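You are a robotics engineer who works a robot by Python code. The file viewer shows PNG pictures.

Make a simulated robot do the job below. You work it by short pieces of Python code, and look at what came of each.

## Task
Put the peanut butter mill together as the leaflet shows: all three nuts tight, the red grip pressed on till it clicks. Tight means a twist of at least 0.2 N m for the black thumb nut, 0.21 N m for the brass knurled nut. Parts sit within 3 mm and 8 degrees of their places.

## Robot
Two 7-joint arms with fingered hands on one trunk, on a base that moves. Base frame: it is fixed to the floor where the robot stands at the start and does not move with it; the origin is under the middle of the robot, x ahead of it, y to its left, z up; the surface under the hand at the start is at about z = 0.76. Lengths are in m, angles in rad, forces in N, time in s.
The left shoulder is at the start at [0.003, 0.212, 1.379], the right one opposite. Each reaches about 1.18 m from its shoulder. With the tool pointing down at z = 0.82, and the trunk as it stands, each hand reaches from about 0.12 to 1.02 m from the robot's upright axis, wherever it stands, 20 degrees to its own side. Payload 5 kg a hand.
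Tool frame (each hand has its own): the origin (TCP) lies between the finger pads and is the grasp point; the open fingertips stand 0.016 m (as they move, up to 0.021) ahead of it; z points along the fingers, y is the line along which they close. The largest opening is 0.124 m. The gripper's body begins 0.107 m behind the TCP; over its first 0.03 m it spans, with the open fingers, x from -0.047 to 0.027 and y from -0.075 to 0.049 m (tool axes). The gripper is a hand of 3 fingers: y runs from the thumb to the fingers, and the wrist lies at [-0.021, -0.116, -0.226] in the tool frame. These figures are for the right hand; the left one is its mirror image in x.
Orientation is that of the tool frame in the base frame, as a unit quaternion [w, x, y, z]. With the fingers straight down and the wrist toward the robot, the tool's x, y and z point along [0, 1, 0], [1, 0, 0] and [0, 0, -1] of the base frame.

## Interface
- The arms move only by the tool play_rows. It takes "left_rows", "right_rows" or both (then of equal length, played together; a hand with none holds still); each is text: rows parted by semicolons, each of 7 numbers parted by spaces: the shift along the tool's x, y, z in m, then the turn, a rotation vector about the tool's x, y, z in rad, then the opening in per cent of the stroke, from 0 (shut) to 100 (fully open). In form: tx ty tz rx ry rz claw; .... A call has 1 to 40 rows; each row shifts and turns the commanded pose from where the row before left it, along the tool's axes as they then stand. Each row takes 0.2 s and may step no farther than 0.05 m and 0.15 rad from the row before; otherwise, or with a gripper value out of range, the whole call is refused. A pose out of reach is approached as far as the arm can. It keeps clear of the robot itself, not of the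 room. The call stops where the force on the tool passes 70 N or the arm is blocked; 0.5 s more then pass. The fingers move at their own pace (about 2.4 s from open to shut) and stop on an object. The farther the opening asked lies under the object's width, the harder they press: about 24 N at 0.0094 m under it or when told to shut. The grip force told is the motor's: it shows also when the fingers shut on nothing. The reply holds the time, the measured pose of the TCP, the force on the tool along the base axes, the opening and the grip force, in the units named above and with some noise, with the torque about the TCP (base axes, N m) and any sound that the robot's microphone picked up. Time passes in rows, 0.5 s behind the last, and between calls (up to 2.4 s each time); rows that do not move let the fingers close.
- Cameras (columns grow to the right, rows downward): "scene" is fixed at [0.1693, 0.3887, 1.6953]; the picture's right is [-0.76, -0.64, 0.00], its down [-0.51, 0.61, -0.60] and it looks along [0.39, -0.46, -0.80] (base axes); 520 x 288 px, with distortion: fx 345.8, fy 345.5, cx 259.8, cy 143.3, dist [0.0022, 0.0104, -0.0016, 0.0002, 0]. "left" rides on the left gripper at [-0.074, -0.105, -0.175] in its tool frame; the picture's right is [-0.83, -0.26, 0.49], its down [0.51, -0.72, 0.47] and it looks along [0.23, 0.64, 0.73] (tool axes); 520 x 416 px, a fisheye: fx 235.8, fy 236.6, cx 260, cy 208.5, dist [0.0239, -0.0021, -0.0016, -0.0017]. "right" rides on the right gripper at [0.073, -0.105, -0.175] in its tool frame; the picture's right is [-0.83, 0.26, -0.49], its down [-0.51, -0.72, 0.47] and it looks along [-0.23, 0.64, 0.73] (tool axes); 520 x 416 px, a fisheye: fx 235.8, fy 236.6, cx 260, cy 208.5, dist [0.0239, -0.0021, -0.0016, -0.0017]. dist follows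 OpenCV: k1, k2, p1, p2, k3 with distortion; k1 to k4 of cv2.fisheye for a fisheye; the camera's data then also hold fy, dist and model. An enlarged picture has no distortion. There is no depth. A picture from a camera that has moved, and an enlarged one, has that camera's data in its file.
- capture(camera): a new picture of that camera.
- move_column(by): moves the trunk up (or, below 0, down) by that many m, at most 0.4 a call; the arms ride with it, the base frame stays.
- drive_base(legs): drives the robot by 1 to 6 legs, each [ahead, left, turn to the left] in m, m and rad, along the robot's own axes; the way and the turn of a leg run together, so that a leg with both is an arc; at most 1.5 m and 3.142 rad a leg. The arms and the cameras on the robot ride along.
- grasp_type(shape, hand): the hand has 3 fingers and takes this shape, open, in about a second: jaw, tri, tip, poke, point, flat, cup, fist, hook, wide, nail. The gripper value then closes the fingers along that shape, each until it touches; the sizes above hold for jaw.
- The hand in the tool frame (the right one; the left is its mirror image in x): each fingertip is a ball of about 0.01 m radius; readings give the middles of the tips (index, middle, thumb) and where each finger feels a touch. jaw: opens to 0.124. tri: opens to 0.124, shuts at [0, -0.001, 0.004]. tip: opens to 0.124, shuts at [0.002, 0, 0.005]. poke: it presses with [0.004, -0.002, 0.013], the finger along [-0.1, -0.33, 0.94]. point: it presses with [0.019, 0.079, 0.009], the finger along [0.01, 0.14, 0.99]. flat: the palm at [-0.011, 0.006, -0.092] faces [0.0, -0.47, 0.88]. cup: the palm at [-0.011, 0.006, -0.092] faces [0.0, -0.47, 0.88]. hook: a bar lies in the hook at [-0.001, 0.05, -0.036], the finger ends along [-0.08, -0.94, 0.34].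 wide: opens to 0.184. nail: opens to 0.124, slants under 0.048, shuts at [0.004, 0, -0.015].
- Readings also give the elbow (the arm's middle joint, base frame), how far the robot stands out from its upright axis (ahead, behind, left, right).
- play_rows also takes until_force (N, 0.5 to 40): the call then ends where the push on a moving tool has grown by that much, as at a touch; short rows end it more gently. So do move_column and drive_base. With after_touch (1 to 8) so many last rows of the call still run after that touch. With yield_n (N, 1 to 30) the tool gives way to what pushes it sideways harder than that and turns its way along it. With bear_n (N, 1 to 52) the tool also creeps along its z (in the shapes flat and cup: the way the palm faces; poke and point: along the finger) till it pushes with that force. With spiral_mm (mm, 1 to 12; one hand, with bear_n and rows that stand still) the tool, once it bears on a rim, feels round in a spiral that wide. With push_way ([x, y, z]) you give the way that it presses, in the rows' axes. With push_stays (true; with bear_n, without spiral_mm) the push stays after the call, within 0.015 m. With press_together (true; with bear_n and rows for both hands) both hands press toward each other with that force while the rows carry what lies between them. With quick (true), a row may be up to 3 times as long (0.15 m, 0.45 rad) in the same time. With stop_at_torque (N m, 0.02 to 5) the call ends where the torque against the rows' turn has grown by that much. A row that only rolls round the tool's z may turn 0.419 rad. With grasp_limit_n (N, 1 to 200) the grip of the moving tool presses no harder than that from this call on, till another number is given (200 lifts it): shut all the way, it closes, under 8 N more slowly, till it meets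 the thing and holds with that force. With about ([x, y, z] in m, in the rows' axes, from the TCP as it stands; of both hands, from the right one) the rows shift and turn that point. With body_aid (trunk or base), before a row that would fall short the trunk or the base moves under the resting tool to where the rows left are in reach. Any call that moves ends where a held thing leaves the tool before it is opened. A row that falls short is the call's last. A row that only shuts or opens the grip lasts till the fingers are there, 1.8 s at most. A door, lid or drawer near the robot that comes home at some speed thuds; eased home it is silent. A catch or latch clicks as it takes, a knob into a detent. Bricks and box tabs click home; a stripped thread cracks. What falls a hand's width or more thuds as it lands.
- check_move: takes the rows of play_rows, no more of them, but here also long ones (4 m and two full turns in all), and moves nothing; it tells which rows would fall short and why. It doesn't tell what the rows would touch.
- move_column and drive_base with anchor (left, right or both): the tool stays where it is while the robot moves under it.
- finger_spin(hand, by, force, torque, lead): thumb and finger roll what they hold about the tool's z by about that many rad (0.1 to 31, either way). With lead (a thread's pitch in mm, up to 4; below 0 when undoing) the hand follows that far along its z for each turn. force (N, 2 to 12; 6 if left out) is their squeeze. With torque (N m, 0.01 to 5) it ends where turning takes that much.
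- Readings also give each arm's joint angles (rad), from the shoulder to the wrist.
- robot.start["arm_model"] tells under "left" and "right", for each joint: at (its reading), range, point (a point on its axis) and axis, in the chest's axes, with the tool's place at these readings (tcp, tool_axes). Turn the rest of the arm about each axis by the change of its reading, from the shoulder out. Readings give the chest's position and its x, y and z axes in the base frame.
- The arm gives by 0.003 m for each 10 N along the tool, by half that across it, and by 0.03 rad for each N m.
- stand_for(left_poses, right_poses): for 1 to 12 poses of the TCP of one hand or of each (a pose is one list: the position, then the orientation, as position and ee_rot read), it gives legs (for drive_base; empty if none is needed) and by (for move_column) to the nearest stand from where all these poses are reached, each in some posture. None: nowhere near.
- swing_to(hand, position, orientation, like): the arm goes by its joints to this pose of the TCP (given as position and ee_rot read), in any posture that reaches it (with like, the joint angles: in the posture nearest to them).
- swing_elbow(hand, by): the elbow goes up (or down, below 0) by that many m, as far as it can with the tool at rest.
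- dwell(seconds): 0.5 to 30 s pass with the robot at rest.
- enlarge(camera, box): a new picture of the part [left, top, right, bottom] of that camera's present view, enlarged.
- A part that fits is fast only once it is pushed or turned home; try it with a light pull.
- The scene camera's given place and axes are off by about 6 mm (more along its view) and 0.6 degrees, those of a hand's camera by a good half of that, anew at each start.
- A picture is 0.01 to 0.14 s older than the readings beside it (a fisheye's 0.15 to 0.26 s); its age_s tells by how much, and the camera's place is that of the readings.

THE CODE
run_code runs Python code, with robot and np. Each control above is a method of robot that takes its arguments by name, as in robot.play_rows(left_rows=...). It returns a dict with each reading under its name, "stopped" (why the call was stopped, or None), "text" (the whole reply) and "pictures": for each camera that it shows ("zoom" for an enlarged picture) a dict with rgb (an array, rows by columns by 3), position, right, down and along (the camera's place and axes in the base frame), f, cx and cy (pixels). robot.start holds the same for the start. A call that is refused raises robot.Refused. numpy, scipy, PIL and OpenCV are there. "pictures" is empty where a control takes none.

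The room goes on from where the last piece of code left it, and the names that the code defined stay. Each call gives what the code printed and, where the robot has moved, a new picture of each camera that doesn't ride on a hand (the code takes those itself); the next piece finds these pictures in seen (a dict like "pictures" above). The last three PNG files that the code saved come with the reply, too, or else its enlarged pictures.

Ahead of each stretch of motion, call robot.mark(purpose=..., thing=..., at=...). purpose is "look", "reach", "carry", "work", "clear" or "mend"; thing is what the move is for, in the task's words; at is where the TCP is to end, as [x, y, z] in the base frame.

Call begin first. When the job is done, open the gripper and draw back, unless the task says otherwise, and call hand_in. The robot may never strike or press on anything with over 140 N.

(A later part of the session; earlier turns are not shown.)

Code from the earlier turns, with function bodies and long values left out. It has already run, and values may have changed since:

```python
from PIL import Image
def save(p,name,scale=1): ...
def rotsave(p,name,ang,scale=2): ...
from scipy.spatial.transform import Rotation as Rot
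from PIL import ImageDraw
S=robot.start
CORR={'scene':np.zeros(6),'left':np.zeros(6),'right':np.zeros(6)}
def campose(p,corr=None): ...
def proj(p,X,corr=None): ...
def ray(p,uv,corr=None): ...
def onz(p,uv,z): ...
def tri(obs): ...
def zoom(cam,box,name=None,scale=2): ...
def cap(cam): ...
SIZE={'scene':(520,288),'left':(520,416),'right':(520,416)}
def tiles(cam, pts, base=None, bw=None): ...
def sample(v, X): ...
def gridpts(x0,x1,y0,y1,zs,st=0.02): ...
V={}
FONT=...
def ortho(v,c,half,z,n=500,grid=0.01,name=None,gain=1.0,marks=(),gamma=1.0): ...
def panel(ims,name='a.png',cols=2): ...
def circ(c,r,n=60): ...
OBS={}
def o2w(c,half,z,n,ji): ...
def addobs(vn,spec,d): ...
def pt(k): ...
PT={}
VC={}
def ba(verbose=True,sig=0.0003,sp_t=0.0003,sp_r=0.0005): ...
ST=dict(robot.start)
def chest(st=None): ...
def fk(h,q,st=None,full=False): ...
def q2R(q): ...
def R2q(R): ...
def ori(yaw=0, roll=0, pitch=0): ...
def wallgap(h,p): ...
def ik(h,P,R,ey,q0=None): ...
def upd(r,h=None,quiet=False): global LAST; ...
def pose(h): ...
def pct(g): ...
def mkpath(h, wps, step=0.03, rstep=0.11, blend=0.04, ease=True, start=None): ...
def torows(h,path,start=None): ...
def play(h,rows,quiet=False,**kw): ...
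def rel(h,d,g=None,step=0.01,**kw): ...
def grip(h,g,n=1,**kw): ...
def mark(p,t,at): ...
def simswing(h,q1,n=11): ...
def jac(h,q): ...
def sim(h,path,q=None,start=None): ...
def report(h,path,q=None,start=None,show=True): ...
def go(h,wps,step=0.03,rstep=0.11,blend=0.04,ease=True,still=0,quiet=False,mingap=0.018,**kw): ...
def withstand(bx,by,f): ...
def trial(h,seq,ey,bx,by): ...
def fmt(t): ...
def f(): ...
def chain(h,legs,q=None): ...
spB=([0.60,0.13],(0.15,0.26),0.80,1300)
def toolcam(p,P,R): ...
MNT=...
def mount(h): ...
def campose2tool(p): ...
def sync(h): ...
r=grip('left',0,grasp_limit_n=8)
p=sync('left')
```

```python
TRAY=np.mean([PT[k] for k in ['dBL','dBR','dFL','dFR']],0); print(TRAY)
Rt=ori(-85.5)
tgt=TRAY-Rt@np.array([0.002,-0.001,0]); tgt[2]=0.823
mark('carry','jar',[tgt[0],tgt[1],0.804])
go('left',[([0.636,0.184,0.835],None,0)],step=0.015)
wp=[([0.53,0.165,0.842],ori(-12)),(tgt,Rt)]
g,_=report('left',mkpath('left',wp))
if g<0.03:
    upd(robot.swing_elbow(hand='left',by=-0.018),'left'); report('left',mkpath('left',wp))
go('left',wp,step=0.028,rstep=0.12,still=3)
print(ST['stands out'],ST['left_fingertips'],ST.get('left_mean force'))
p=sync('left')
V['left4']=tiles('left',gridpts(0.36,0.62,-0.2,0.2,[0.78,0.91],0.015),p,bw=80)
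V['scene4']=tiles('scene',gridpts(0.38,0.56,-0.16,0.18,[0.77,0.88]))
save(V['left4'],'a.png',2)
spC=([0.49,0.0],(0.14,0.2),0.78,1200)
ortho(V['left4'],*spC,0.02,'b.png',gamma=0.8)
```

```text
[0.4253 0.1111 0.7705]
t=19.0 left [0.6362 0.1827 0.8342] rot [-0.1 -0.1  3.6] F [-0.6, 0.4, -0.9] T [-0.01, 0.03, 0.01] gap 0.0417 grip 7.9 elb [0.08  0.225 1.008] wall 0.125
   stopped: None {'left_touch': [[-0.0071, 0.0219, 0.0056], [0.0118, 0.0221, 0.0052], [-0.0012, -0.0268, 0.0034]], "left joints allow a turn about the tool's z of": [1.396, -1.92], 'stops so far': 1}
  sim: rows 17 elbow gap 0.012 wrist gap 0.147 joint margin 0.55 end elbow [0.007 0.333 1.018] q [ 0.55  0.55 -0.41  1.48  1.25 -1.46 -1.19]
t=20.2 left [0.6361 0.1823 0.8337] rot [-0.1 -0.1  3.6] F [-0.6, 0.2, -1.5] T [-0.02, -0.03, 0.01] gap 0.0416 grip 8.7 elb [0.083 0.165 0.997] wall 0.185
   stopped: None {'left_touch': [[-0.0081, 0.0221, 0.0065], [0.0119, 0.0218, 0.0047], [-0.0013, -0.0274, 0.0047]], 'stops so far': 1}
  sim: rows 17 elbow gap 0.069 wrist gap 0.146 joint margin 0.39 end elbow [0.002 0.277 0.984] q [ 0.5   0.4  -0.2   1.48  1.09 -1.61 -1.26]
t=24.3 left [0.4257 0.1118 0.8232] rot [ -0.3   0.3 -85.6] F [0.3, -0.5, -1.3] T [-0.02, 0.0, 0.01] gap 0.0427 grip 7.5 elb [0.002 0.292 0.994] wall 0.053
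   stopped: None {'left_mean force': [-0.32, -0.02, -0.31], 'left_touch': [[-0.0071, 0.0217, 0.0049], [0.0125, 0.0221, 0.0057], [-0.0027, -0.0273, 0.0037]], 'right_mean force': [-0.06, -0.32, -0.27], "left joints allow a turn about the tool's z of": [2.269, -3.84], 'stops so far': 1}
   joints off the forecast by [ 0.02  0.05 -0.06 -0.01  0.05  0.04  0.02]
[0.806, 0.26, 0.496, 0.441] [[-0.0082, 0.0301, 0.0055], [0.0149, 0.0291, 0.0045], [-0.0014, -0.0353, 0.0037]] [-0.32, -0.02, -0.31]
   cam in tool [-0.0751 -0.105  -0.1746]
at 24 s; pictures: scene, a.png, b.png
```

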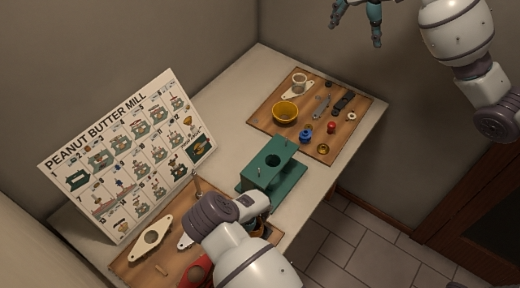

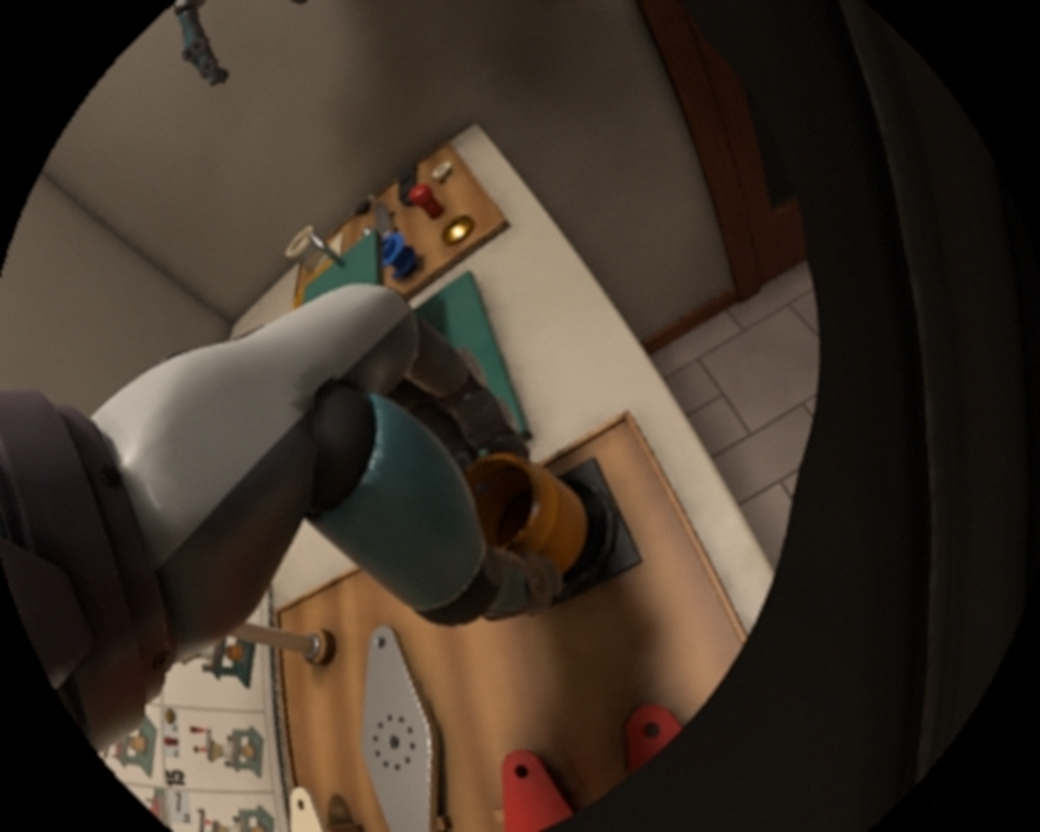

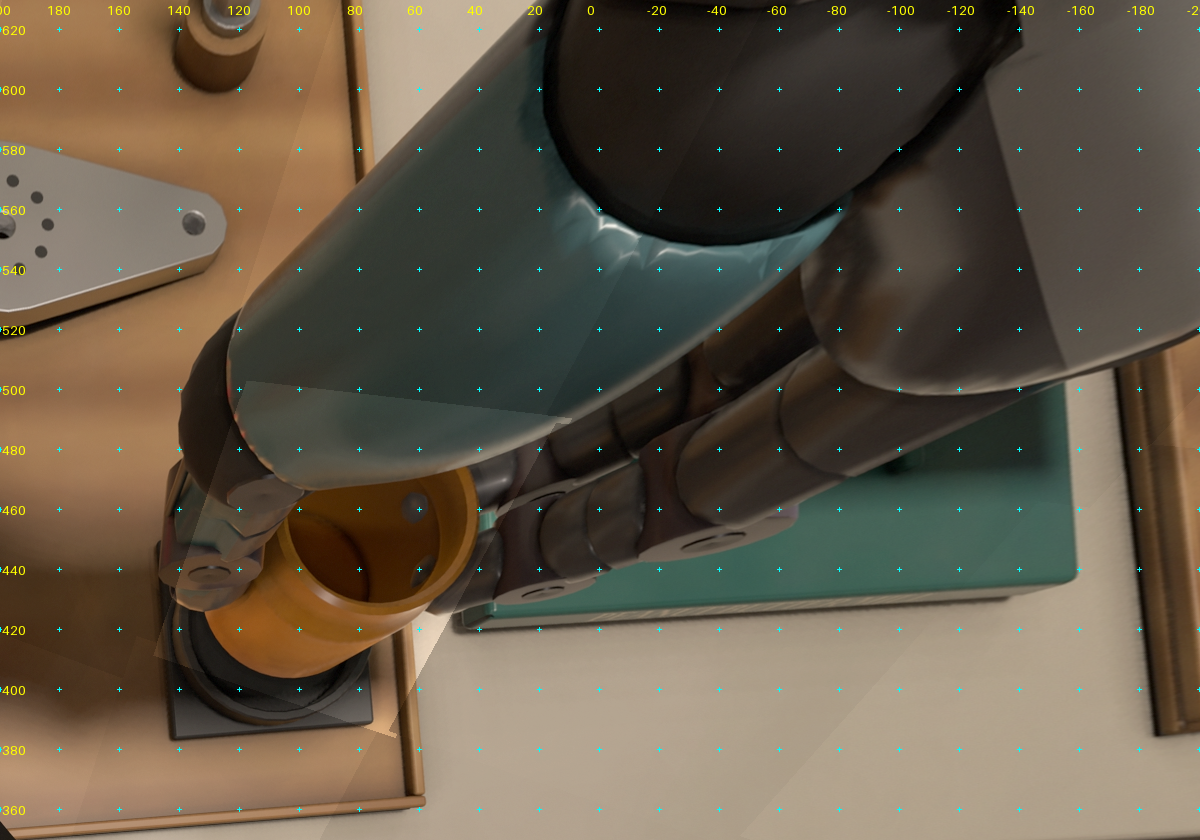

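```python
from scipy import ndimage as ndi
def patch(v,c,half,res=0.0001,R=None):
    n=int(round(2*half/res)); ii,jj=np.mgrid[0:n,0:n]
    a=half-(ii+.5)*res; b=half-(jj+.5)*res
    if R is None: R=np.eye(3)
    X=np.array(c)+a[...,None]*R[:,0]+b[...,None]*R[:,1]
    return sample(v,X),n
def fitcirc(v,c,r,search=0.003,dr=0.0005,arc=(0,360),res=None,sm=0.00025,R=None,show=260,gamma=0.7):
    # circle in a level plane through c; angles from +x toward +y
    res=res or max(0.00008,r/120); half=r+dr+search+0.002
    im,n=patch(v,c,half,res,R); f=np.log(im.astype(float)+12)
    gi=ndi.gaussian_filter(f,(sm/res,sm/res,0),order=(1,0,0)); gj=ndi.gaussian_filter(f,(sm/res,sm/res,0),order=(0,1,0))
    arcs=[arc] if np.isscalar(arc[0]) else arc
    a=np.radians(np.concatenate([np.arange(a0,a1,4.) for a0,a1 in arcs])); ca,sa=np.cos(a),np.sin(a)
    def score(dx,dy,rr):
        i=(half-(dx[:,None]+rr[:,None]*ca))/res-.5; j=(half-(dy[:,None]+rr[:,None]*sa))/res-.5
        g=0
        for k in range(3): g=g+(ndi.map_coordinates(gi[...,k],[i,j],order=1)*ca+ndi.map_coordinates(gj[...,k],[i,j],order=1)*sa)**2
        return (g**0.25).mean(1)
    best=np.array([0,0,r]); st=max(0.0002,search/14); rng=search; rr=dr
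    for it in range(3):
        s=np.arange(-rng,rng+1e-9,st); q=np.arange(-rr,rr+1e-9,st) if rr>0 else np.array([0.])
        if rr>0 and len(q)<2: q=np.array([-rr,0,rr])
        G=np.array(np.meshgrid(s,s,q)).reshape(3,-1).T+best
        sc=score(*G.T); best=G[np.argmax(sc)]; rng=st; rr=st if dr>0 else 0; st=st/4
    RR=np.eye(3) if R is None else R
    cc=np.array(c,float)+best[0]*RR[:,0]+best[1]*RR[:,1]
    o=Image.fromarray((255*(im/255.)**gamma).astype(np.uint8)).resize((show,show),Image.BICUBIC); d=ImageDraw.Draw(o); k=show/(2*half)
    for t in a[::3]: 
        x,y=(half-best[1]-best[2]*np.sin(t))*k,(half-best[0]-best[2]*np.cos(t))*k; d.ellipse([x-1.5,y-1.5,x+.5,y+.5],fill=(0,255,0))
    d.text((2,2),'%.1f %.1f r%.2f'%tuple(best*1000),fill=(255,255,0),font=FONT)
    return cc,best[2],o
RAD={'spL':.0036,'spR':.0036,'plL':.0036,'plR':.0036,'plC':.0043,'g1L':.0036,'g1R':.0036,'g2R':.0036,'g2L':.0036,'studL':.0023,'studR':.0023,'shaft':.0023,'hole':.023,'wA':.0105,'wB':.0105,'chL':.0036,'chR':.0036,'chTop':.0265,'hopTop':.044,'nutA':.0135,'nutB':.0135,'brass':.0135,'bush':.0145,'bridge':.0105,'burr':.0115,'crPin':.0023}
def near(cam,X,half,base=None):
    base=base or cap(cam); W,H=SIZE[cam]
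    uv=proj(base,np.array(X)+half*np.array([[a,b,0] for a in(-1,1) for b in(-1,1)])); c=uv.mean(0); w=max(np.ptp(uv,axis=0).max()/2,22)
    hh=w if cam!='scene' else w
    ww=w if cam!='scene' else w*1.8
    return zoom(cam,[max(c[0]-ww,0),max(c[1]-hh,0),min(c[0]+ww,W),min(c[1]+hh,H)])
def addtiles(vn,pts,half=0.012):
    v=V[vn]; v.setdefault('tiles',[])
    for X in pts:
        try: v['tiles'].append(near(v['cam'],X,half,v))
        except Exception as e: print('no tile',np.round(X,3),str(e)[:60])
FIT={}
def fitpts(vn,names,name='a.png',cols=5,**kw):
    ims=[]
    for k in names:
        cc,r,o=fitcirc(V[vn],PT[k],RAD[k],**kw); FIT[(vn,k)]=proj(V[vn],cc); ImageDraw.Draw(o).text((2,o.height-16),vn+' '+k,fill=(255,255,0),font=FONT); ims.append(o)
    if name: panel(ims,name,cols)
    return ims
def accept(vn,names):
    for k in names: OBS[(vn,k)]=FIT[(vn,k)]
nm=['plR','plC','plL','spR','g1R','g2R','studR','studL','burr','bush','nutA','chTop']
addtiles('left4',[PT[k] for k in nm],0.015)
fitpts('left4',nm,search=0.006,cols=4);
panel([ortho(V['left4'],[0.425,0.105],0.05,0.7705,600,0.01,gamma=0.6),ortho(V['left4'],[0.425,0.105],0.05,0.838,600,0.01,gamma=0.7),ortho(V['scene4'],[0.425,0.105],0.05,0.7705,600,0.01,gamma=0.7),ortho(V['scene4'],[0.425,0.105],0.05,0.838,600,0.01,gamma=0.7)],'b.png')
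```

```text
at 24 s; pictures: a.png, b.png
```

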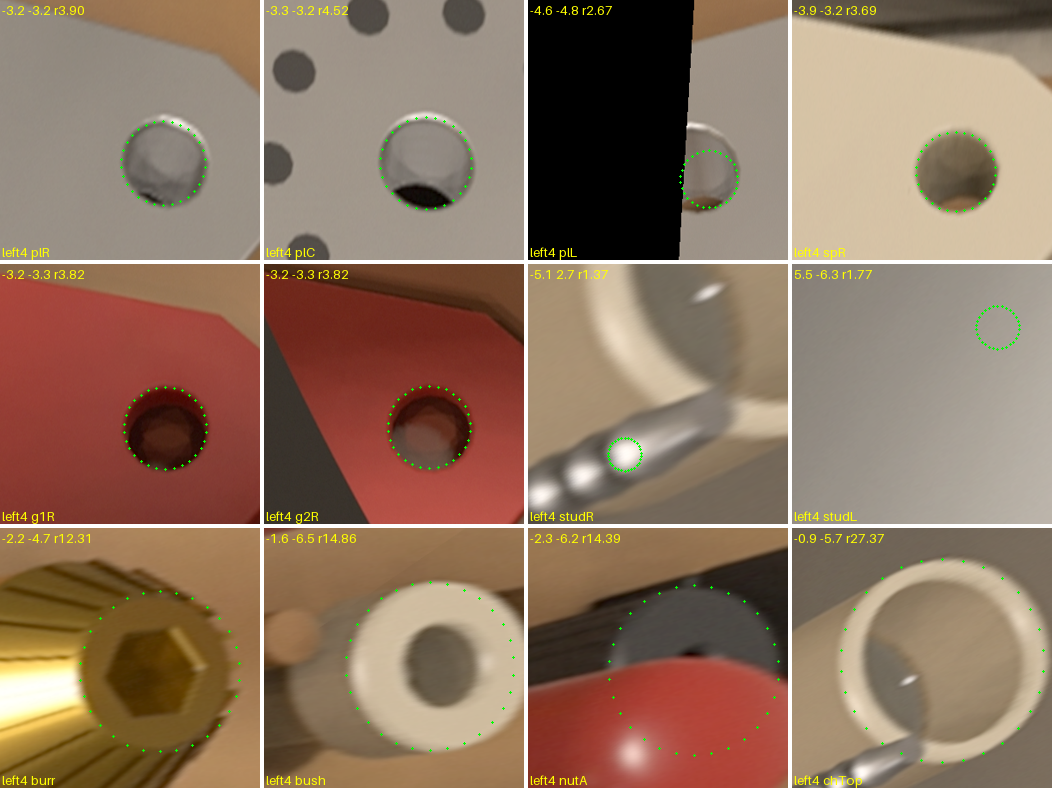

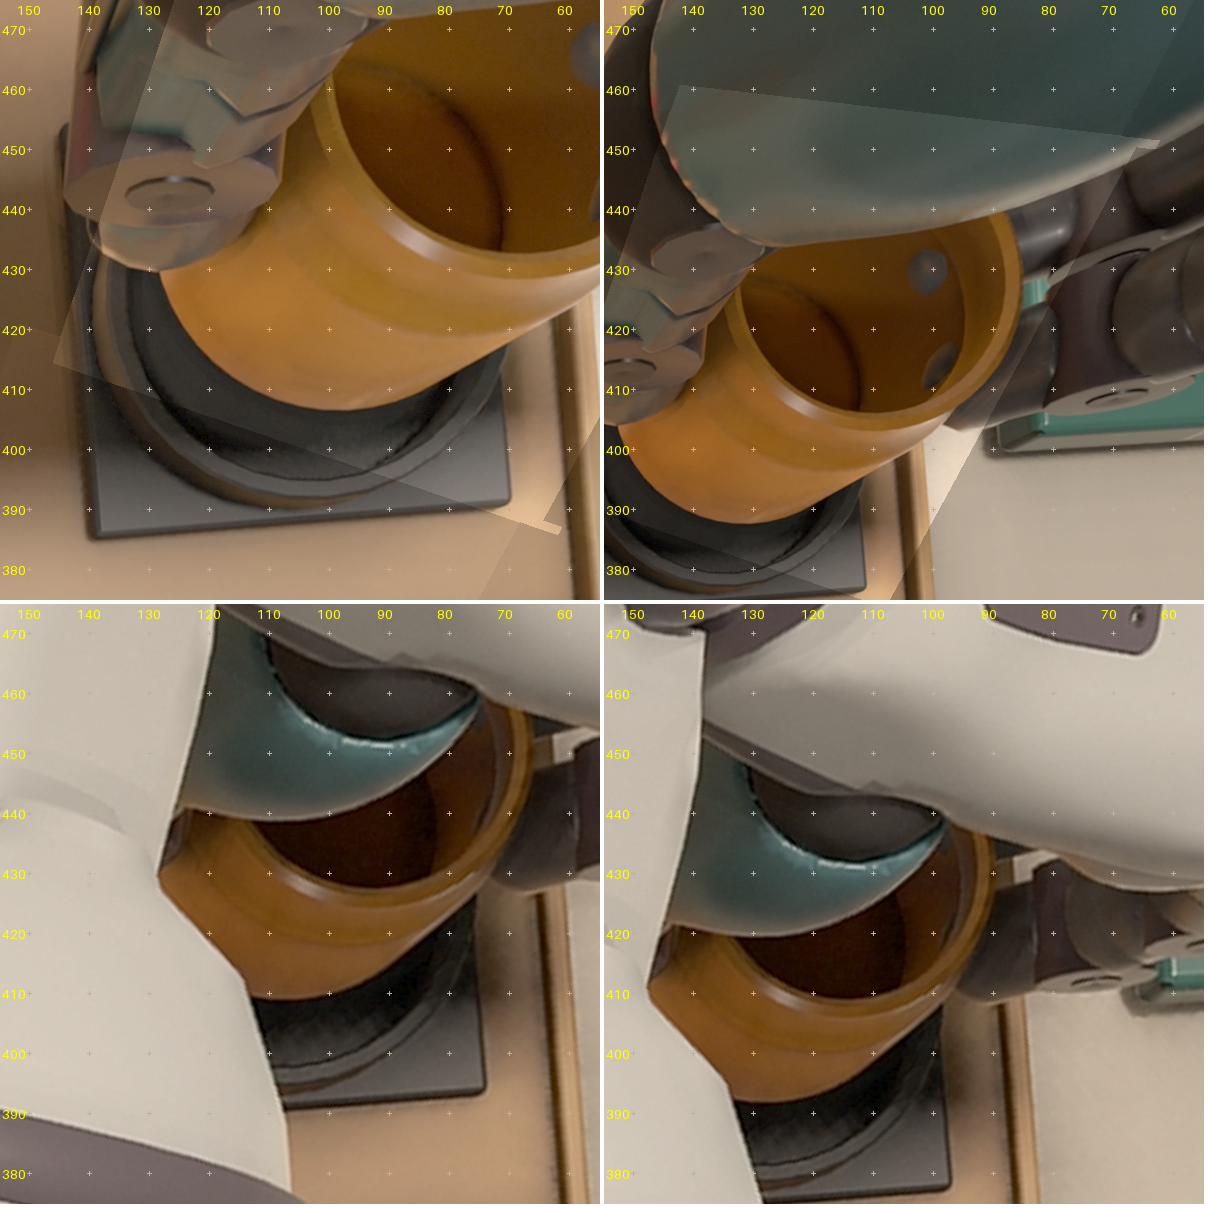

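```python
accept('left4',['plR','plC','spR','g1R','g2R','burr'])
addobs('left4',([0.425,0.105],0.05,0.7705,600),{'dFL':(88,541),'dFR':(511,504)})
OBS[('left4','bush')]=proj(V['left4'],PT['bush']+[-0.0013,-0.0083,0]); OBS[('left4','chTop')]=proj(V['left4'],PT['chTop']+[-0.0006,-0.0067,0])
KEY=['jar','shaft','hole','studL','studR','dBL','dBR','dFL','dFR','wA','spL','spR','plL','plC','plR','g1L','g1R','g2R']
ba(KEY,sp_t=0.0006,sp_r=0.001)
print({k:(v*1000).round(1) for k,v in VC.items()})
TRAY=np.mean([PT[k] for k in ['dBL','dBR','dFL','dFR']],0); print('tray',TRAY)
zt=pose('left')[0][2]+(PT['jar'][2]-0.8016)
ims=[]
for vn,arc in [('left4',(150,300)),('scene4',(150,300))]:
    cc,r,o=fitcirc(V[vn],[0.427,0.111,zt],0.0248,search=0.005,dr=0.0002,arc=arc,show=400); print(vn,cc,r); ims.append(o); FIT[(vn,'jh')]=proj(V[vn],cc)
print(tri([(V[v],FIT[(v,'jh')]) for v in ['left4','scene4']]))
panel(ims)
```

```text
rms mm 0.17309144954567027 worst [(('left2', 'dBL'), np.float64(0.56)), (('left3', 'dBR'), np.float64(0.54)), (('left0', 'lf4'), np.float64(0.51)), (('left4', 'dFL'), np.float64(0.44)), (('left0', 'dBL'), np.float64(0.38))]
scene [-2.8263  0.292   5.2863 -7.7384  0.1984 -1.2409] sd [1.6583 2.0018 2.3763 1.5424 1.9265 1.954 ]
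left [ 1.114  -0.2613 -4.749  -4.4833 -0.3235  7.2778] sd [1.451  1.2765 1.8527 1.6325 1.6605 1.9617]
right [-1.9748  3.0782 -1.2009  1.4516  0.0264 -1.3065] sd [1.9325 2.1405 2.0582 2.0871 1.911  2.1067]
jar [0.638  0.1844 0.8164] [0.7 0.7 2.7]
shaft [0.6255 0.1269 0.9187] [0.7 0.8 2.6]
hole [ 0.4998 -0.0568  0.87  ] [1.  1.1 2.6]
studL [0.496  0.009  0.9101] [0.9 1.  2.6]
studR [ 0.5039 -0.1224  0.9101] [1.1 1.3 2.6]
dBL [0.4537 0.1476 0.7708] [0.8 0.7 2.7]
dBR [0.4591 0.0789 0.7708] [0.9 0.8 2.7]
dFL [0.3846 0.1428 0.7708] [0.9 0.8 2.7]
dFR [0.3904 0.0732 0.7709] [1.  0.9 2.7]
wA [ 0.6915 -0.2019  0.7702] [1.3 1.6 2.8]
spL [0.6161 0.372  0.8014] [0.7 0.7 2.7]
spR [0.6265 0.2409 0.8013] [0.7 0.7 2.7]
plL [0.5489 0.2678 0.7858] [0.7 0.7 2.8]
plC [0.5538 0.2024 0.7811] [0.7 0.7 2.7]
plR [0.559  0.137  0.7762] [0.7 0.8 2.7]
g1L [0.4617 0.3599 0.7807] [0.8 0.8 2.8]
g1R [0.4722 0.2287 0.7807] [0.7 0.7 2.7]
g2R [0.403  0.2231 0.7807] [0.8 0.7 2.7]
{'left0': array([-0. ,  0.3,  1.3, -0.3, -0.4,  0.5]), 'right0': array([-0.1,  0.1, -0.1,  0.1,  0. , -0.1]), 'left1': array([-0.4,  0.3,  0.2,  0.5,  0.1, -0.1]), 'left2': array([ 0.3, -0.2, -1.7, -0.6, -0. , -1.1]), 'left3': array([ 0.2, -0.7, -0.3,  0.2,  0.1,  0. ]), 'left4': array([-0.1,  0.1, -0.1,  0. ,  0.3,  0.7])}
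tray [0.4219 0.1106 0.7708]
left4 [0.4277 0.1127 0.838 ] 0.024957142857142855
scene4 [0.4302 0.1139 0.838 ] 0.024153571428571427
(array([0.4298, 0.1123, 0.8362]), [0.001369878806258235, 0.0013698788062580843])
at 24 s; pictures: a.png
```

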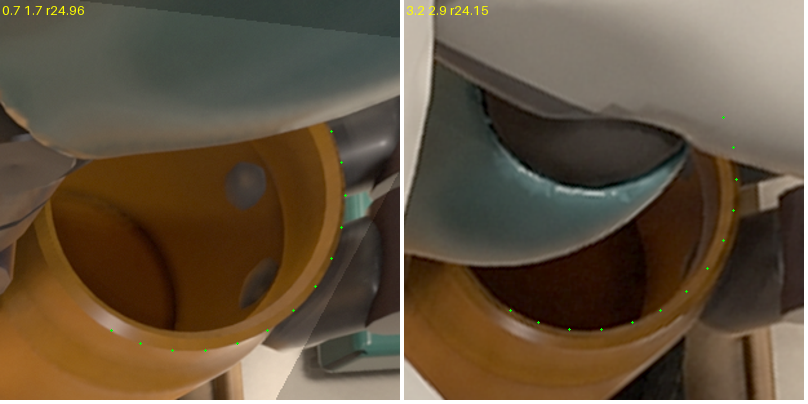

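```python
P,R=pose('left'); t=P+[-0.0058,-0.0021,0]
mark('carry','jar',[t[0],t[1],0.8035])
go('left',[([t[0],t[1],0.815],ori(-85.5)),([t[0],t[1],0.8015],None)],step=0.005,blend=0.003,ease=False,until_force=2.0)
print(ST['left_fingertips'])
panel([Image.fromarray(zoom('left',[220,200,340,320])['rgb']),Image.fromarray(zoom('scene',[225,205,295,255])['rgb'])])
```

```text
t=26.1 left [0.4173 0.1087 0.8035] rot [  0.2  -0.2 -85.5] F [0.3, -0.7, 1.5] T [-0.03, 0.02, 0.01] gap 0.0432 grip 8.0 elb [-0.004  0.294  0.988] wall 0.051
   stopped: stopped in row 5 (left hand): the force on the tool changed by as much as was asked; the commanded pose now lies on the row's line, as far along as the tool got {'left_touch': [[-0.0074, 0.0221, 0.0055], [0.0124, 0.0226, 0.0052], [-0.0011, -0.0261, 0.0042]], "left joints allow a turn about the tool's z of": [2.269, -3.84], 'stops so far': 1, 'stopped in row 5 (left hand)': "the force on the tool changed by as much as was asked; the commanded pose now lies on the row's line, as far along as the tool got"}
[[-0.0085, 0.0286, 0.0047], [0.0149, 0.0291, 0.0045], [-0.0001, -0.0343, 0.0029]]
at 26 s; pictures: scene, a.png
```

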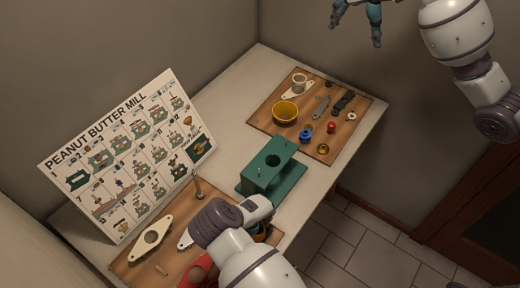

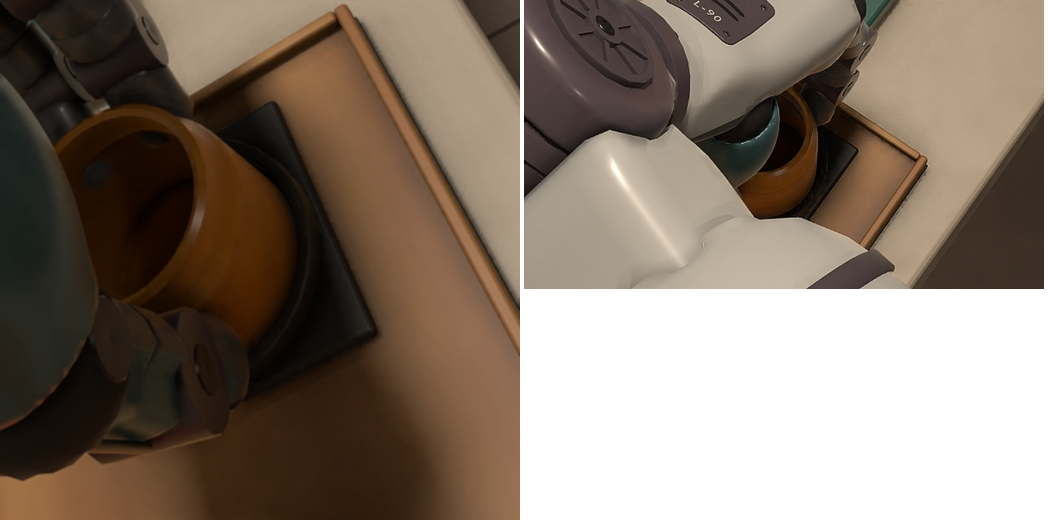

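```python
def view(vn,cam,pts,half=0.03):
    V[vn]=cap(cam); V[vn]['tiles']=[]; addtiles(vn,pts,half); return V[vn]
v=view('l5','left',[[0.40,0.11,0.775],[0.42,0.11,0.82]],0.04); print(campose2tool(v)[0])
c1,r1,o1=fitcirc(v,[0.4219,0.1106,0.776],0.0325,search=0.002,dr=0.0006,arc=(130,240),show=500,gamma=0.45)
c2,r2,o2=fitcirc(v,[0.4195,0.1096,0.771],0.027,search=0.003,dr=0.001,arc=(120,235),show=500,gamma=0.45)
c3,r3,o3=fitcirc(v,[0.4195,0.1096,0.8184],0.0248,search=0.003,dr=0.0002,arc=(150,300),show=500)
print(c1,r1,c2,r2,c3,r3); panel([o1,o2,o3],cols=3)
```

```text
[0.4177 0.1079 0.8053]
[0.4234 0.1095 0.776 ] 0.031675 [0.4213 0.1089 0.771 ] 0.028035714285714285 [0.4217 0.1079 0.8184] 0.025055357142857143
at 26 s; pictures: a.png
```

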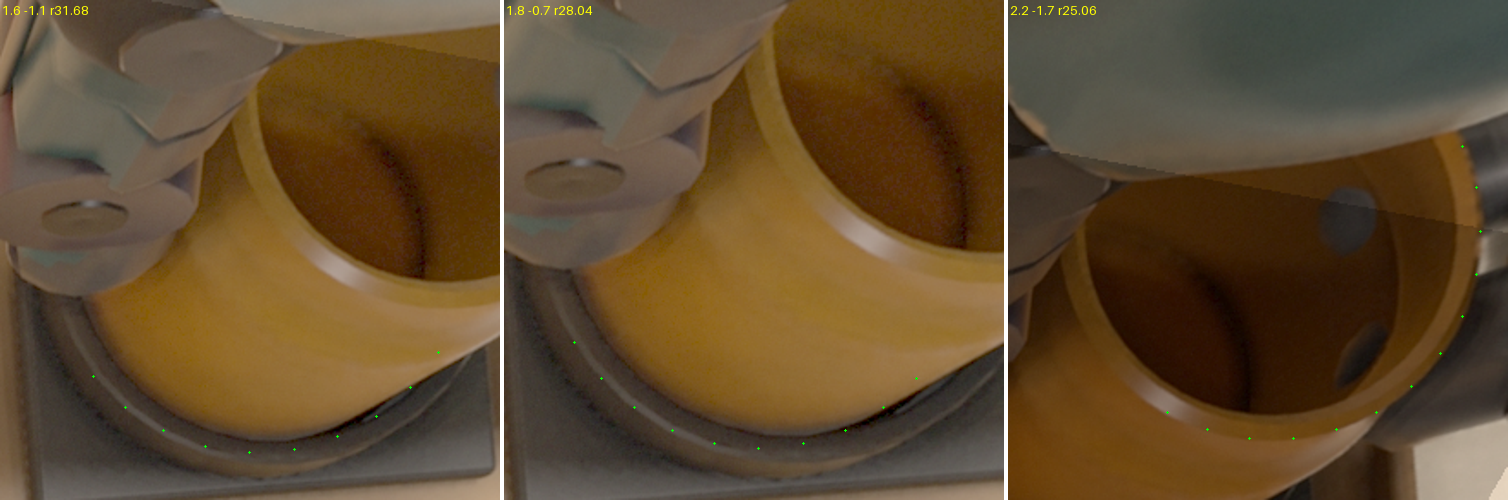

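```python
CMD={'left':(np.array([0.4175,0.1082,0.8035]),ori(-85.5)),'right':pose('right')}
def meas(h): return np.array(ST[h+'_position']),q2R(ST[h+'_ee_rot'])
def cmd(h): return CMD[h][0].copy(),CMD[h][1].copy()
def go(h,wps,step=0.03,rstep=0.11,blend=0.04,ease=True,still=0,quiet=False,mingap=0.025,**kw):
    st=cmd(h); path=mkpath(h,wps,step,rstep,blend,ease,start=st); path+= [path[-1]]*still
    g,qe=report(h,path,start=st,show=False)
    if g<mingap: report(h,path,start=st); raise RuntimeError('too near the wall')
    r=play(h,torows(h,path,st),quiet,**kw)
    if r.get('stopped') or 'bear_n' in kw or 'yield_n' in kw:
        Pm,Rm=meas(h); pts=[st[:2]]+[p[:2] for p in path]; best=None
        for (a,Ra),(b,Rb) in zip(pts[:-1],pts[1:]):
            d=b-a; t=np.clip((Pm-a)@d/max(d@d,1e-12),0,1); p=a+t*d
            Rr=Rot.from_rotvec(Rot.from_matrix(Rb@Ra.T).as_rotvec()*t).as_matrix()@Ra
            e=np.linalg.norm(p-Pm)+0.02*Rot.from_matrix(Rr@Rm.T).magnitude()
            if best is None or e<best[0]: best=(e,p,Rr)
        CMD[h]=(best[1],best[2])
        if 'bear_n' in kw or 'yield_n' in kw or 'measured one' in str(r.get('stopped')): CMD[h]=(Pm,Rm)
    else: CMD[h]=(path[-1][0],path[-1][1])
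    if not quiet: print('   meas-cmd mm',((meas(h)[0]-CMD[h][0])*1000).round(1),'deg',Rot.from_matrix(meas(h)[1]@CMD[h][1].T).as_rotvec(degrees=True).round(2))
    return r
def rel(h,d,g=None,step=0.01,**kw): return go(h,[(cmd(h)[0]+np.array(d),None,g)],step=step,**kw)
_upd=upd
def upd(r,h=None,quiet=False):
    for k in [k for k in ST if k.endswith('_touch') or k.endswith('mean force')]: del ST[k]
    drop=[k for k in r if 'joints allow' in k or k=='stops so far' or (k.startswith('stopped') and k!='stopped') or (h in('left','right') and k.startswith({'left':'right','right':'left'}[h]) and (k.endswith('mean force') or k.endswith('touch')))]
    keep={k:r[k] for k in drop}
    _upd({k:v for k,v in r.items() if k not in drop},h,quiet); ST.update(keep)
    return r
P=cmd('left')[0]
mark('carry','drip tray with jar',P+[0.002,0.017,0])
go('left',[(P+[0.002,0.019,0.0003],None,0),(P+[0.002,0.017,0.0003],None,0)],step=0.005,blend=0,ease=False)
mark('clear','jar',cmd('left')[0])
grip('left',61); grip('left',61,2)
print(ST['left_fingertips'])
v=view('l6','left',[[0.40,0.13,0.775],[0.42,0.13,0.82]],0.045); print(campose2tool(v)[0])
s=view('s6','scene',[[0.41,0.11,0.775]],0.05)
panel([ortho(v,[0.422,0.12],0.06,0.7708,600,0.01,gamma=0.55),ortho(s,[0.422,0.12],0.06,0.7708,600,0.01,gamma=0.6)])
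```

```text
t=28.0 left [0.4208 0.1253 0.8051] rot [  0.2  -0.2 -85.5] F [0.1, 0.7, -0.1] T [0.0, -0.02, -0.02] gap 0.0418 grip 7.6 elb [-0.004  0.302  0.991] wall 0.043
   stopped: None {'left_touch': [[-0.0075, 0.0218, 0.0048], [0.0121, 0.0221, 0.0054], [-0.0009, -0.0275, 0.0034]]}
   meas-cmd mm [1.3 0.1 1.3] deg [ 0.01 -0.23 -0.03]
t=29.6 left [0.4207 0.1252 0.8052] rot [  0.2  -0.2 -85.5] F [1.1, -0.1, 1.6] T [-0.03, 0.0, 0.0] gap 0.075 grip 0.1 elb [-0.004  0.302  0.991] wall 0.043
   stopped: None {'left_mean force': [0.24, 0.05, -0.38]}
t=30.1 left [0.4207 0.1252 0.8052] rot [  0.2  -0.2 -85.5] F [0.0, -1.2, 0.7] T [0.0, 0.03, 0.02] gap 0.075 grip 0.2 elb [-0.004  0.302  0.991] wall 0.043
   stopped: None {'left_mean force': [0.24, -0.29, 0.04]}
[[-0.0091, 0.0465, 0.0051], [0.0151, 0.0473, 0.0058], [0.0004, -0.0486, 0.0038]]
[0.4199 0.1258 0.8054]
at 30 s; pictures: scene, a.png
```

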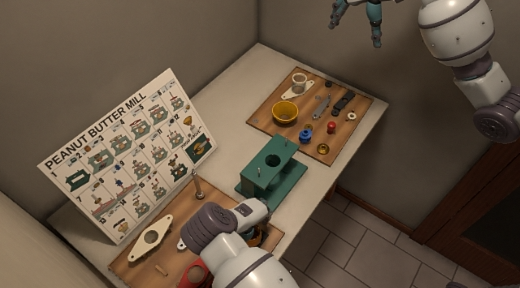

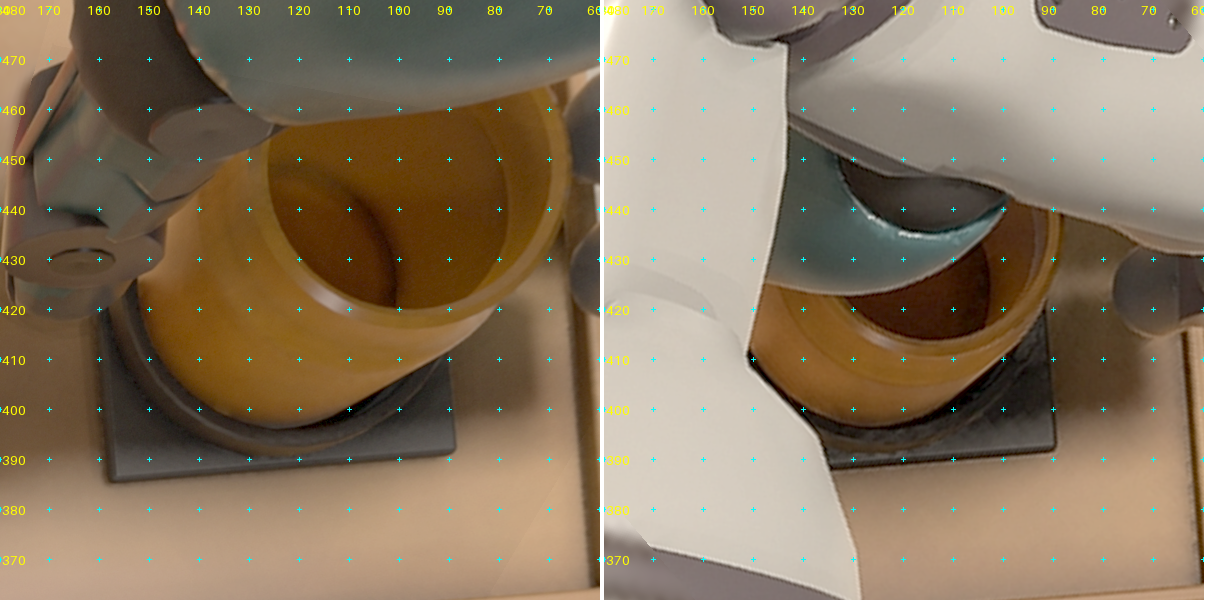

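```python
TC=np.array([0.4227,0.1263]); u=np.array([np.cos(np.radians(4.6)),np.sin(np.radians(4.6))])
Rg=ori(-85.4,4,-0.9); t=TC-0.0125*u-[0.001,0]
mark('reach','drip tray',[*t,0.784])
go('left',[([*t,0.793],Rg,61)],step=0.008,ease=False,quiet=True)
go('left',[([*t,0.777],Rg,61)],step=0.003,ease=False,until_force=2.0)
print(ST['left_fingertips'],ST.get('left_touch'))
v=view('l7','left',[[0.41,0.125,0.775]],0.06); print(campose2tool(v)[0])
panel([Image.fromarray((255*(v['tiles'][0]['rgb']/255)**0.6).astype(np.uint8)),Image.fromarray(near('scene',[0.41,0.1,0.78],0.05)['rgb'])])
```

```text
t=32.8 left [0.4099 0.1247 0.7818] rot [  2.9  -3.5 -85.5] F [-0.8, 0.3, 0.5] T [-0.02, 0.0, 0.0] gap 0.0754 grip 0.1 elb [-0.032  0.306  0.981] wall 0.037
   stopped: stopped in row 6 (left hand): the force on the tool changed by as much as was asked; the commanded pose now lies on the row's line, as far along as the tool got {'left_touch': [None, None, [-0.0054, -0.0548, 0.0158]]}
   meas-cmd mm [ 0.7 -0.6  0. ] deg [ 0.4  -0.08 -0.08]
[[-0.0091, 0.0465, 0.0051], [0.0151, 0.0473, 0.0058], [0.0004, -0.0486, 0.0038]] [None, None, [-0.0054, -0.0548, 0.0158]]
[0.4096 0.1262 0.7827]
at 33 s; pictures: scene, a.png
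```

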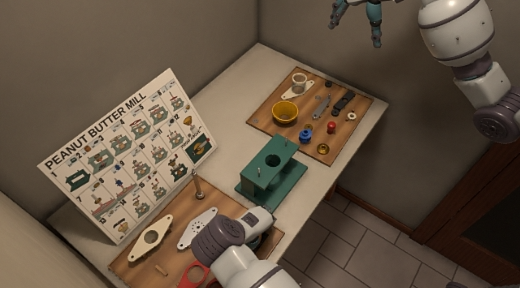

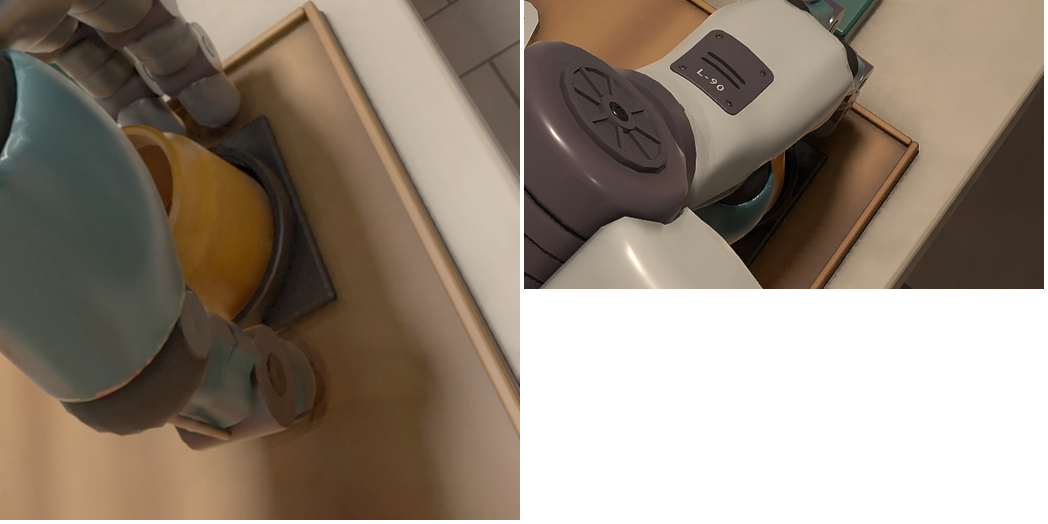

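```python
CMD['left']=(cmd('left')[0],Rg)
r=grip('left',0,grasp_limit_n=6); print(ST['left_fingertips'])
mark('carry','drip tray with jar',[0.435,-0.061,0.79])
rel('left',[0,0,0.006],0,step=0.003,ease=False,still=2); print(ST['left_fingertips'])
v=view('l8','left',[[0.41,0.125,0.78]],0.05); print(campose2tool(v)[0])
panel([Image.fromarray((255*(v['tiles'][0]['rgb']/255)**0.6).astype(np.uint8)),ortho(v,[0.422,0.125],0.05,0.7768,520,0.01,gamma=0.55)])
```

```text
t=34.1 left [0.4099 0.1248 0.7822] rot [  2.9  -3.5 -85.6] F [0.0, -0.8, 2.1] T [-0.02, 0.01, 0.03] gap 0.0605 grip 5.7 elb [-0.032  0.306  0.981] wall 0.037
   stopped: None {'left_mean force': [0.14, 0.24, 1.06], 'left_touch': [[-0.0093, 0.0339, 0.0137], None, [0.0013, -0.0352, 0.0079]]}
[[-0.0086, 0.0366, 0.0046], [0.0147, 0.0421, 0.0045], [0.0004, -0.0413, 0.0037]]
t=35.2 left [0.4088 0.1256 0.7892] rot [  2.9  -3.5 -85.6] F [0.3, -0.6, 0.2] T [0.0, 0.0, -0.02] gap 0.0541 grip 6.0 elb [-0.037  0.306  0.98 ] wall 0.037
   stopped: None {'left_mean force': [0.13, -0.38, -0.38], 'left_touch': [[-0.0056, 0.028, 0.0076], [0.0142, 0.0329, 0.0101], [0.0017, -0.0322, 0.006]]}
   meas-cmd mm [-0.4  0.3  1.4] deg [ 0.41 -0.08 -0.2 ]
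[[-0.0094, 0.0343, 0.0058], [0.0167, 0.0393, 0.005], [-0.0001, -0.0388, 0.0047]]
[0.4097 0.1254 0.7886]
at 35 s; pictures: scene, a.png
```

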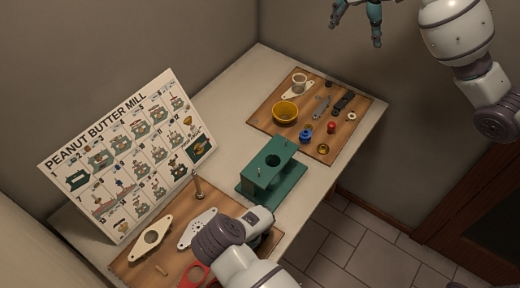

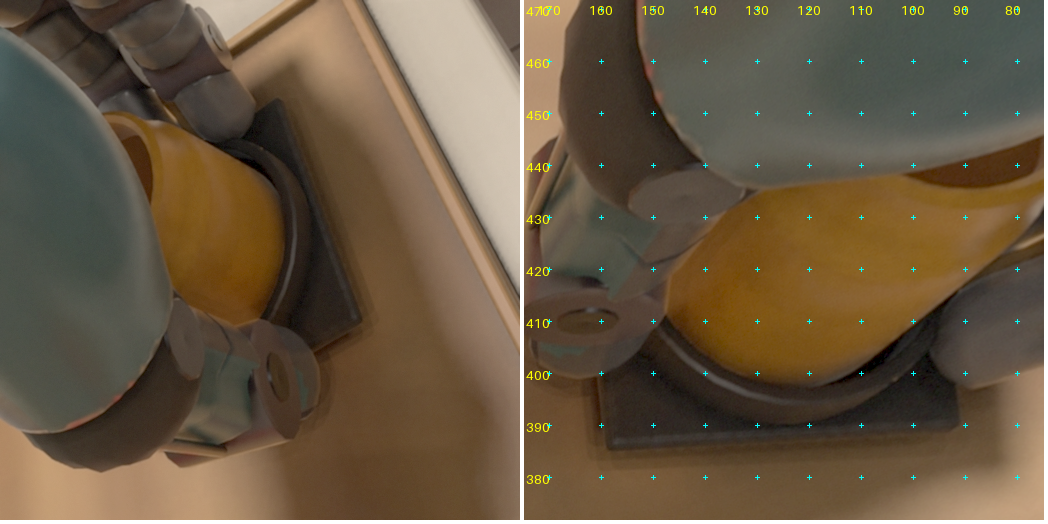

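```python
def frame():
    c=(PT['studL']+PT['studR'])/2; d=PT['studL']-PT['studR']; return c,np.degrees(np.arctan2(-d[0],d[1]))
FC,FY=frame(); print(FC,FY)
def F(u,v,z):
    a=np.radians(FY); return np.array([FC[0]+u*np.cos(a)-v*np.sin(a),FC[1]+u*np.sin(a)+v*np.cos(a),z])
def toF(X):
    a=np.radians(FY); d=np.array(X)-FC; return np.array([d[0]*np.cos(a)+d[1]*np.sin(a),-d[0]*np.sin(a)+d[1]*np.cos(a),X[2]])
P,R=cmd('left')
tc=np.array([0.38775+0.0345*np.cos(np.radians(3.8)),0.125+0.0345*np.sin(np.radians(3.8))]); off=tc-np.array([0.4093,0.1255]); print('tray centre from TCP',off)
Rf=Rot.from_euler('z',FY-3.8,degrees=True).as_matrix()@R
t=F(-0.070,0,0.799); t[:2]-=off
go('left',[(P+[0,-0.004,0.016],None,0),([0.411,0.0,0.805],Rf,0),(t,Rf,0)],step=0.02,blend=0.02,still=3)
v=view('l9','left',[F(-0.07,0,0.785),F(-0.03,-0.04,0.78),F(-0.03,-0.09,0.87),F(-0.07,-0.1,0.775)],0.045); print(campose2tool(v)[0])
w=view('r9','right',[F(-0.07,0,0.785),F(-0.03,0,0.86)],0.04)
s=view('s9','scene',[F(-0.07,0,0.785),F(-0.03,0,0.86)],0.05)
def raw(p,g=0.7): return Image.fromarray((255*(p['rgb']/255)**g).astype(np.uint8))
panel([ortho(x,F(-0.05,0,0),0.08,0.775,640,0.01,gamma=0.6) for x in (v,w,s)]+[raw(near('right',F(-0.05,0,0.84),0.04))],'a.png')
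save(v,'b.png',2)
```

```text
[ 0.4999 -0.0567  0.9101] 3.408540403494755
tray centre from TCP [0.0129 0.0018]
t=36.2 left [0.409  0.1186 0.8006] rot [  2.9  -3.7 -85.6] F [-0.8, -0.3, 0.7] T [0.01, -0.02, 0.0] gap 0.0395 grip 5.5 elb [-0.029  0.305  0.98 ] wall 0.038
   stopped: stopped in row 3 (left hand): the held thing left the tool; the commanded pose is now the measured one {'left_touch': [None, [0.0165, 0.0245, 0.0053], [0.0034, -0.0204, 0.004]]}
   meas-cmd mm [0. 0. 0.] deg [0. 0. 0.]
[0.4093 0.1192 0.8009]
at 36 s; pictures: scene, a.png, b.png
```

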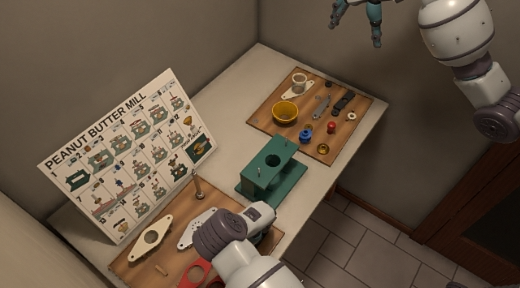

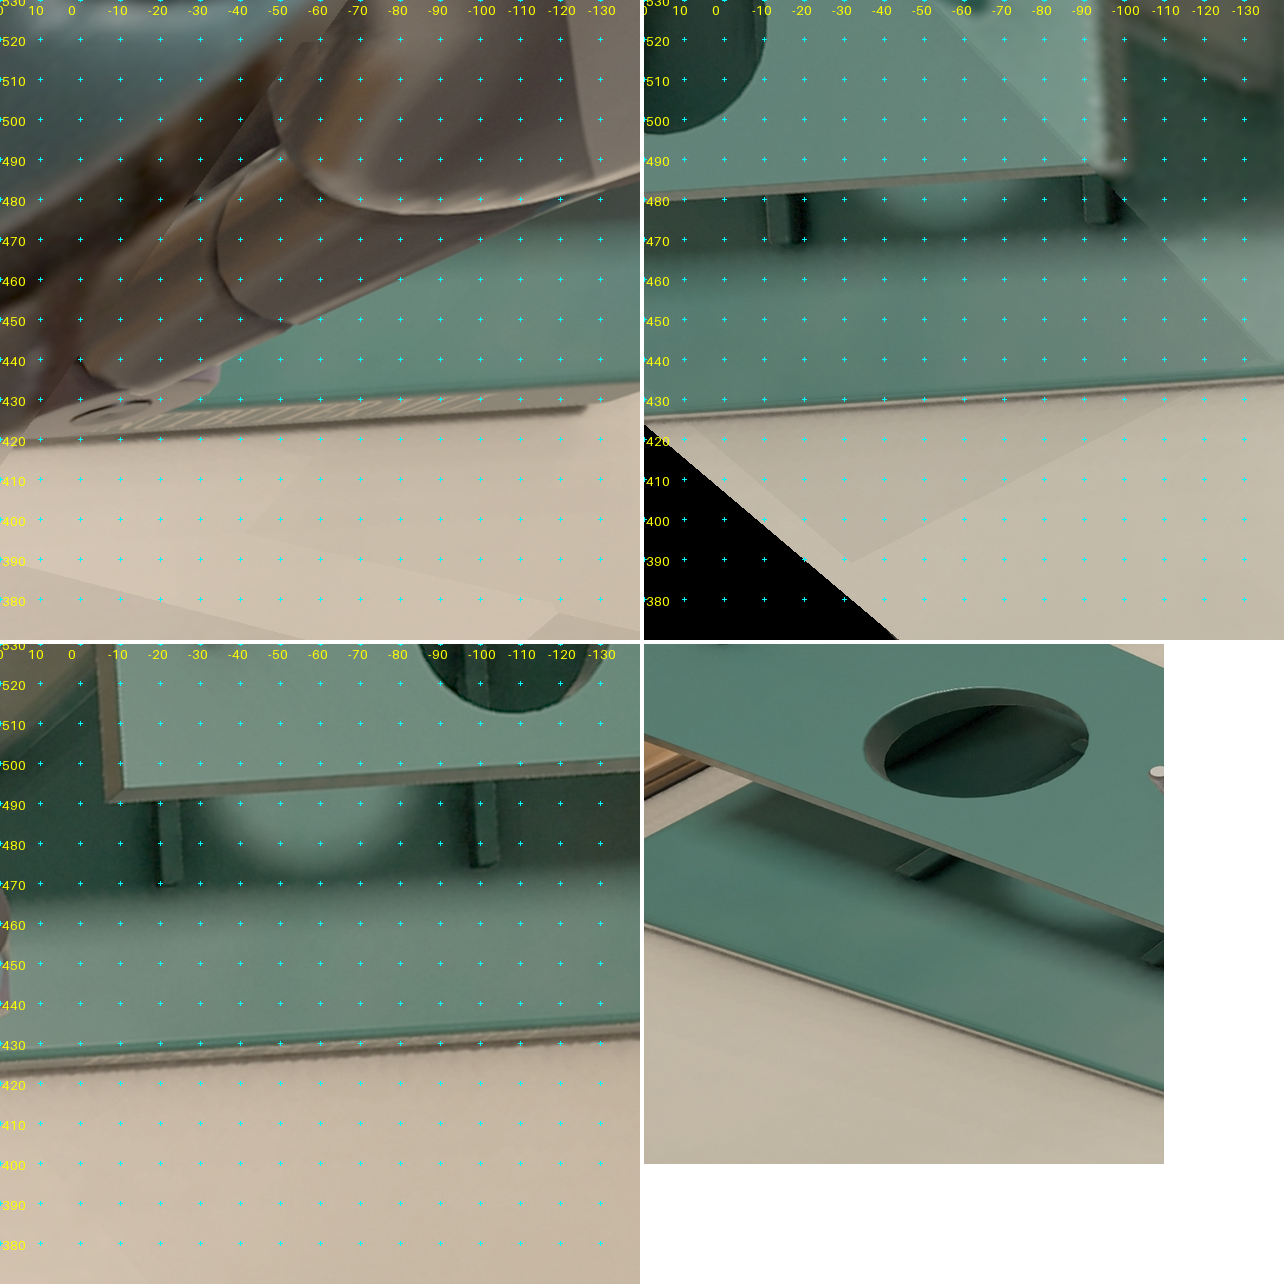

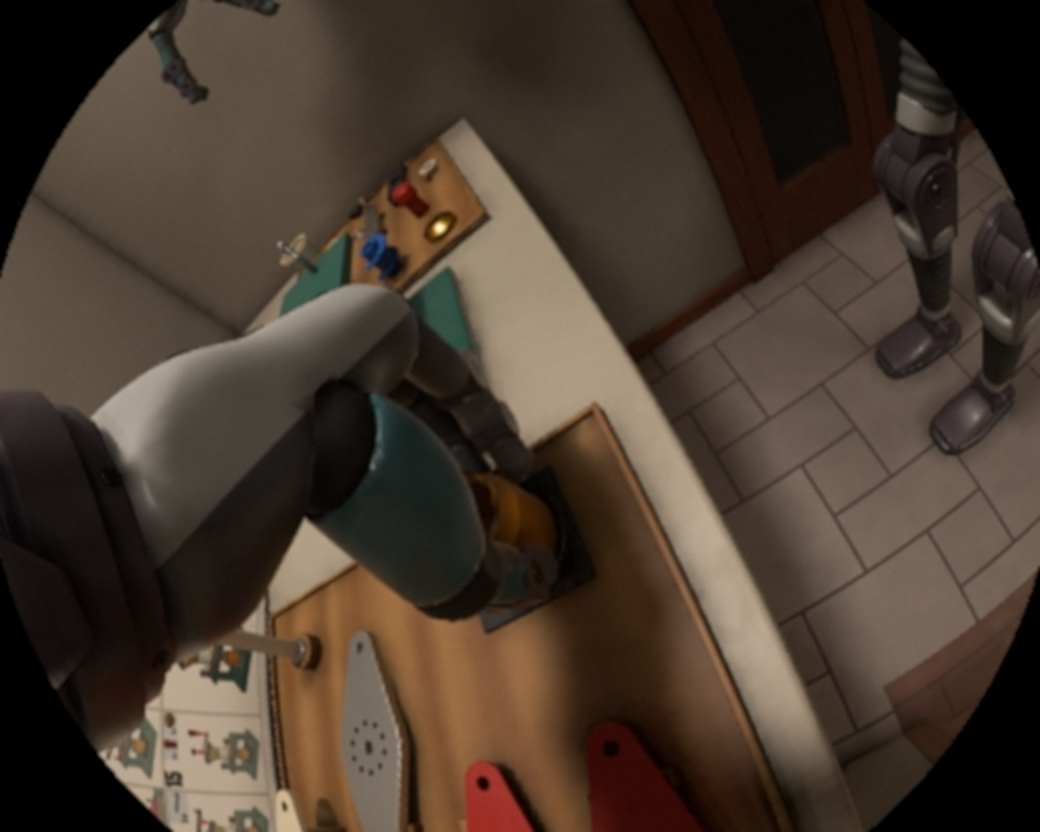

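```python
print(ST['left_fingertips'])
v=view('l10','left',[[0.41,0.125,0.775]],0.06)
s=view('s10','scene',[[0.41,0.11,0.775]],0.05)
panel([raw(v['tiles'][0],0.55),ortho(v,[0.422,0.125],0.055,0.769,520,0.01,gamma=0.55),raw(s['tiles'][0],.6),ortho(s,[0.422,0.125],0.055,0.769,520,0.01,gamma=0.55)])
```

```text
[[-0.0083, 0.0238, 0.0041], [0.0148, 0.0328, 0.0047], [-0.0009, -0.0279, 0.0025]]
at 36 s; pictures: a.png
```

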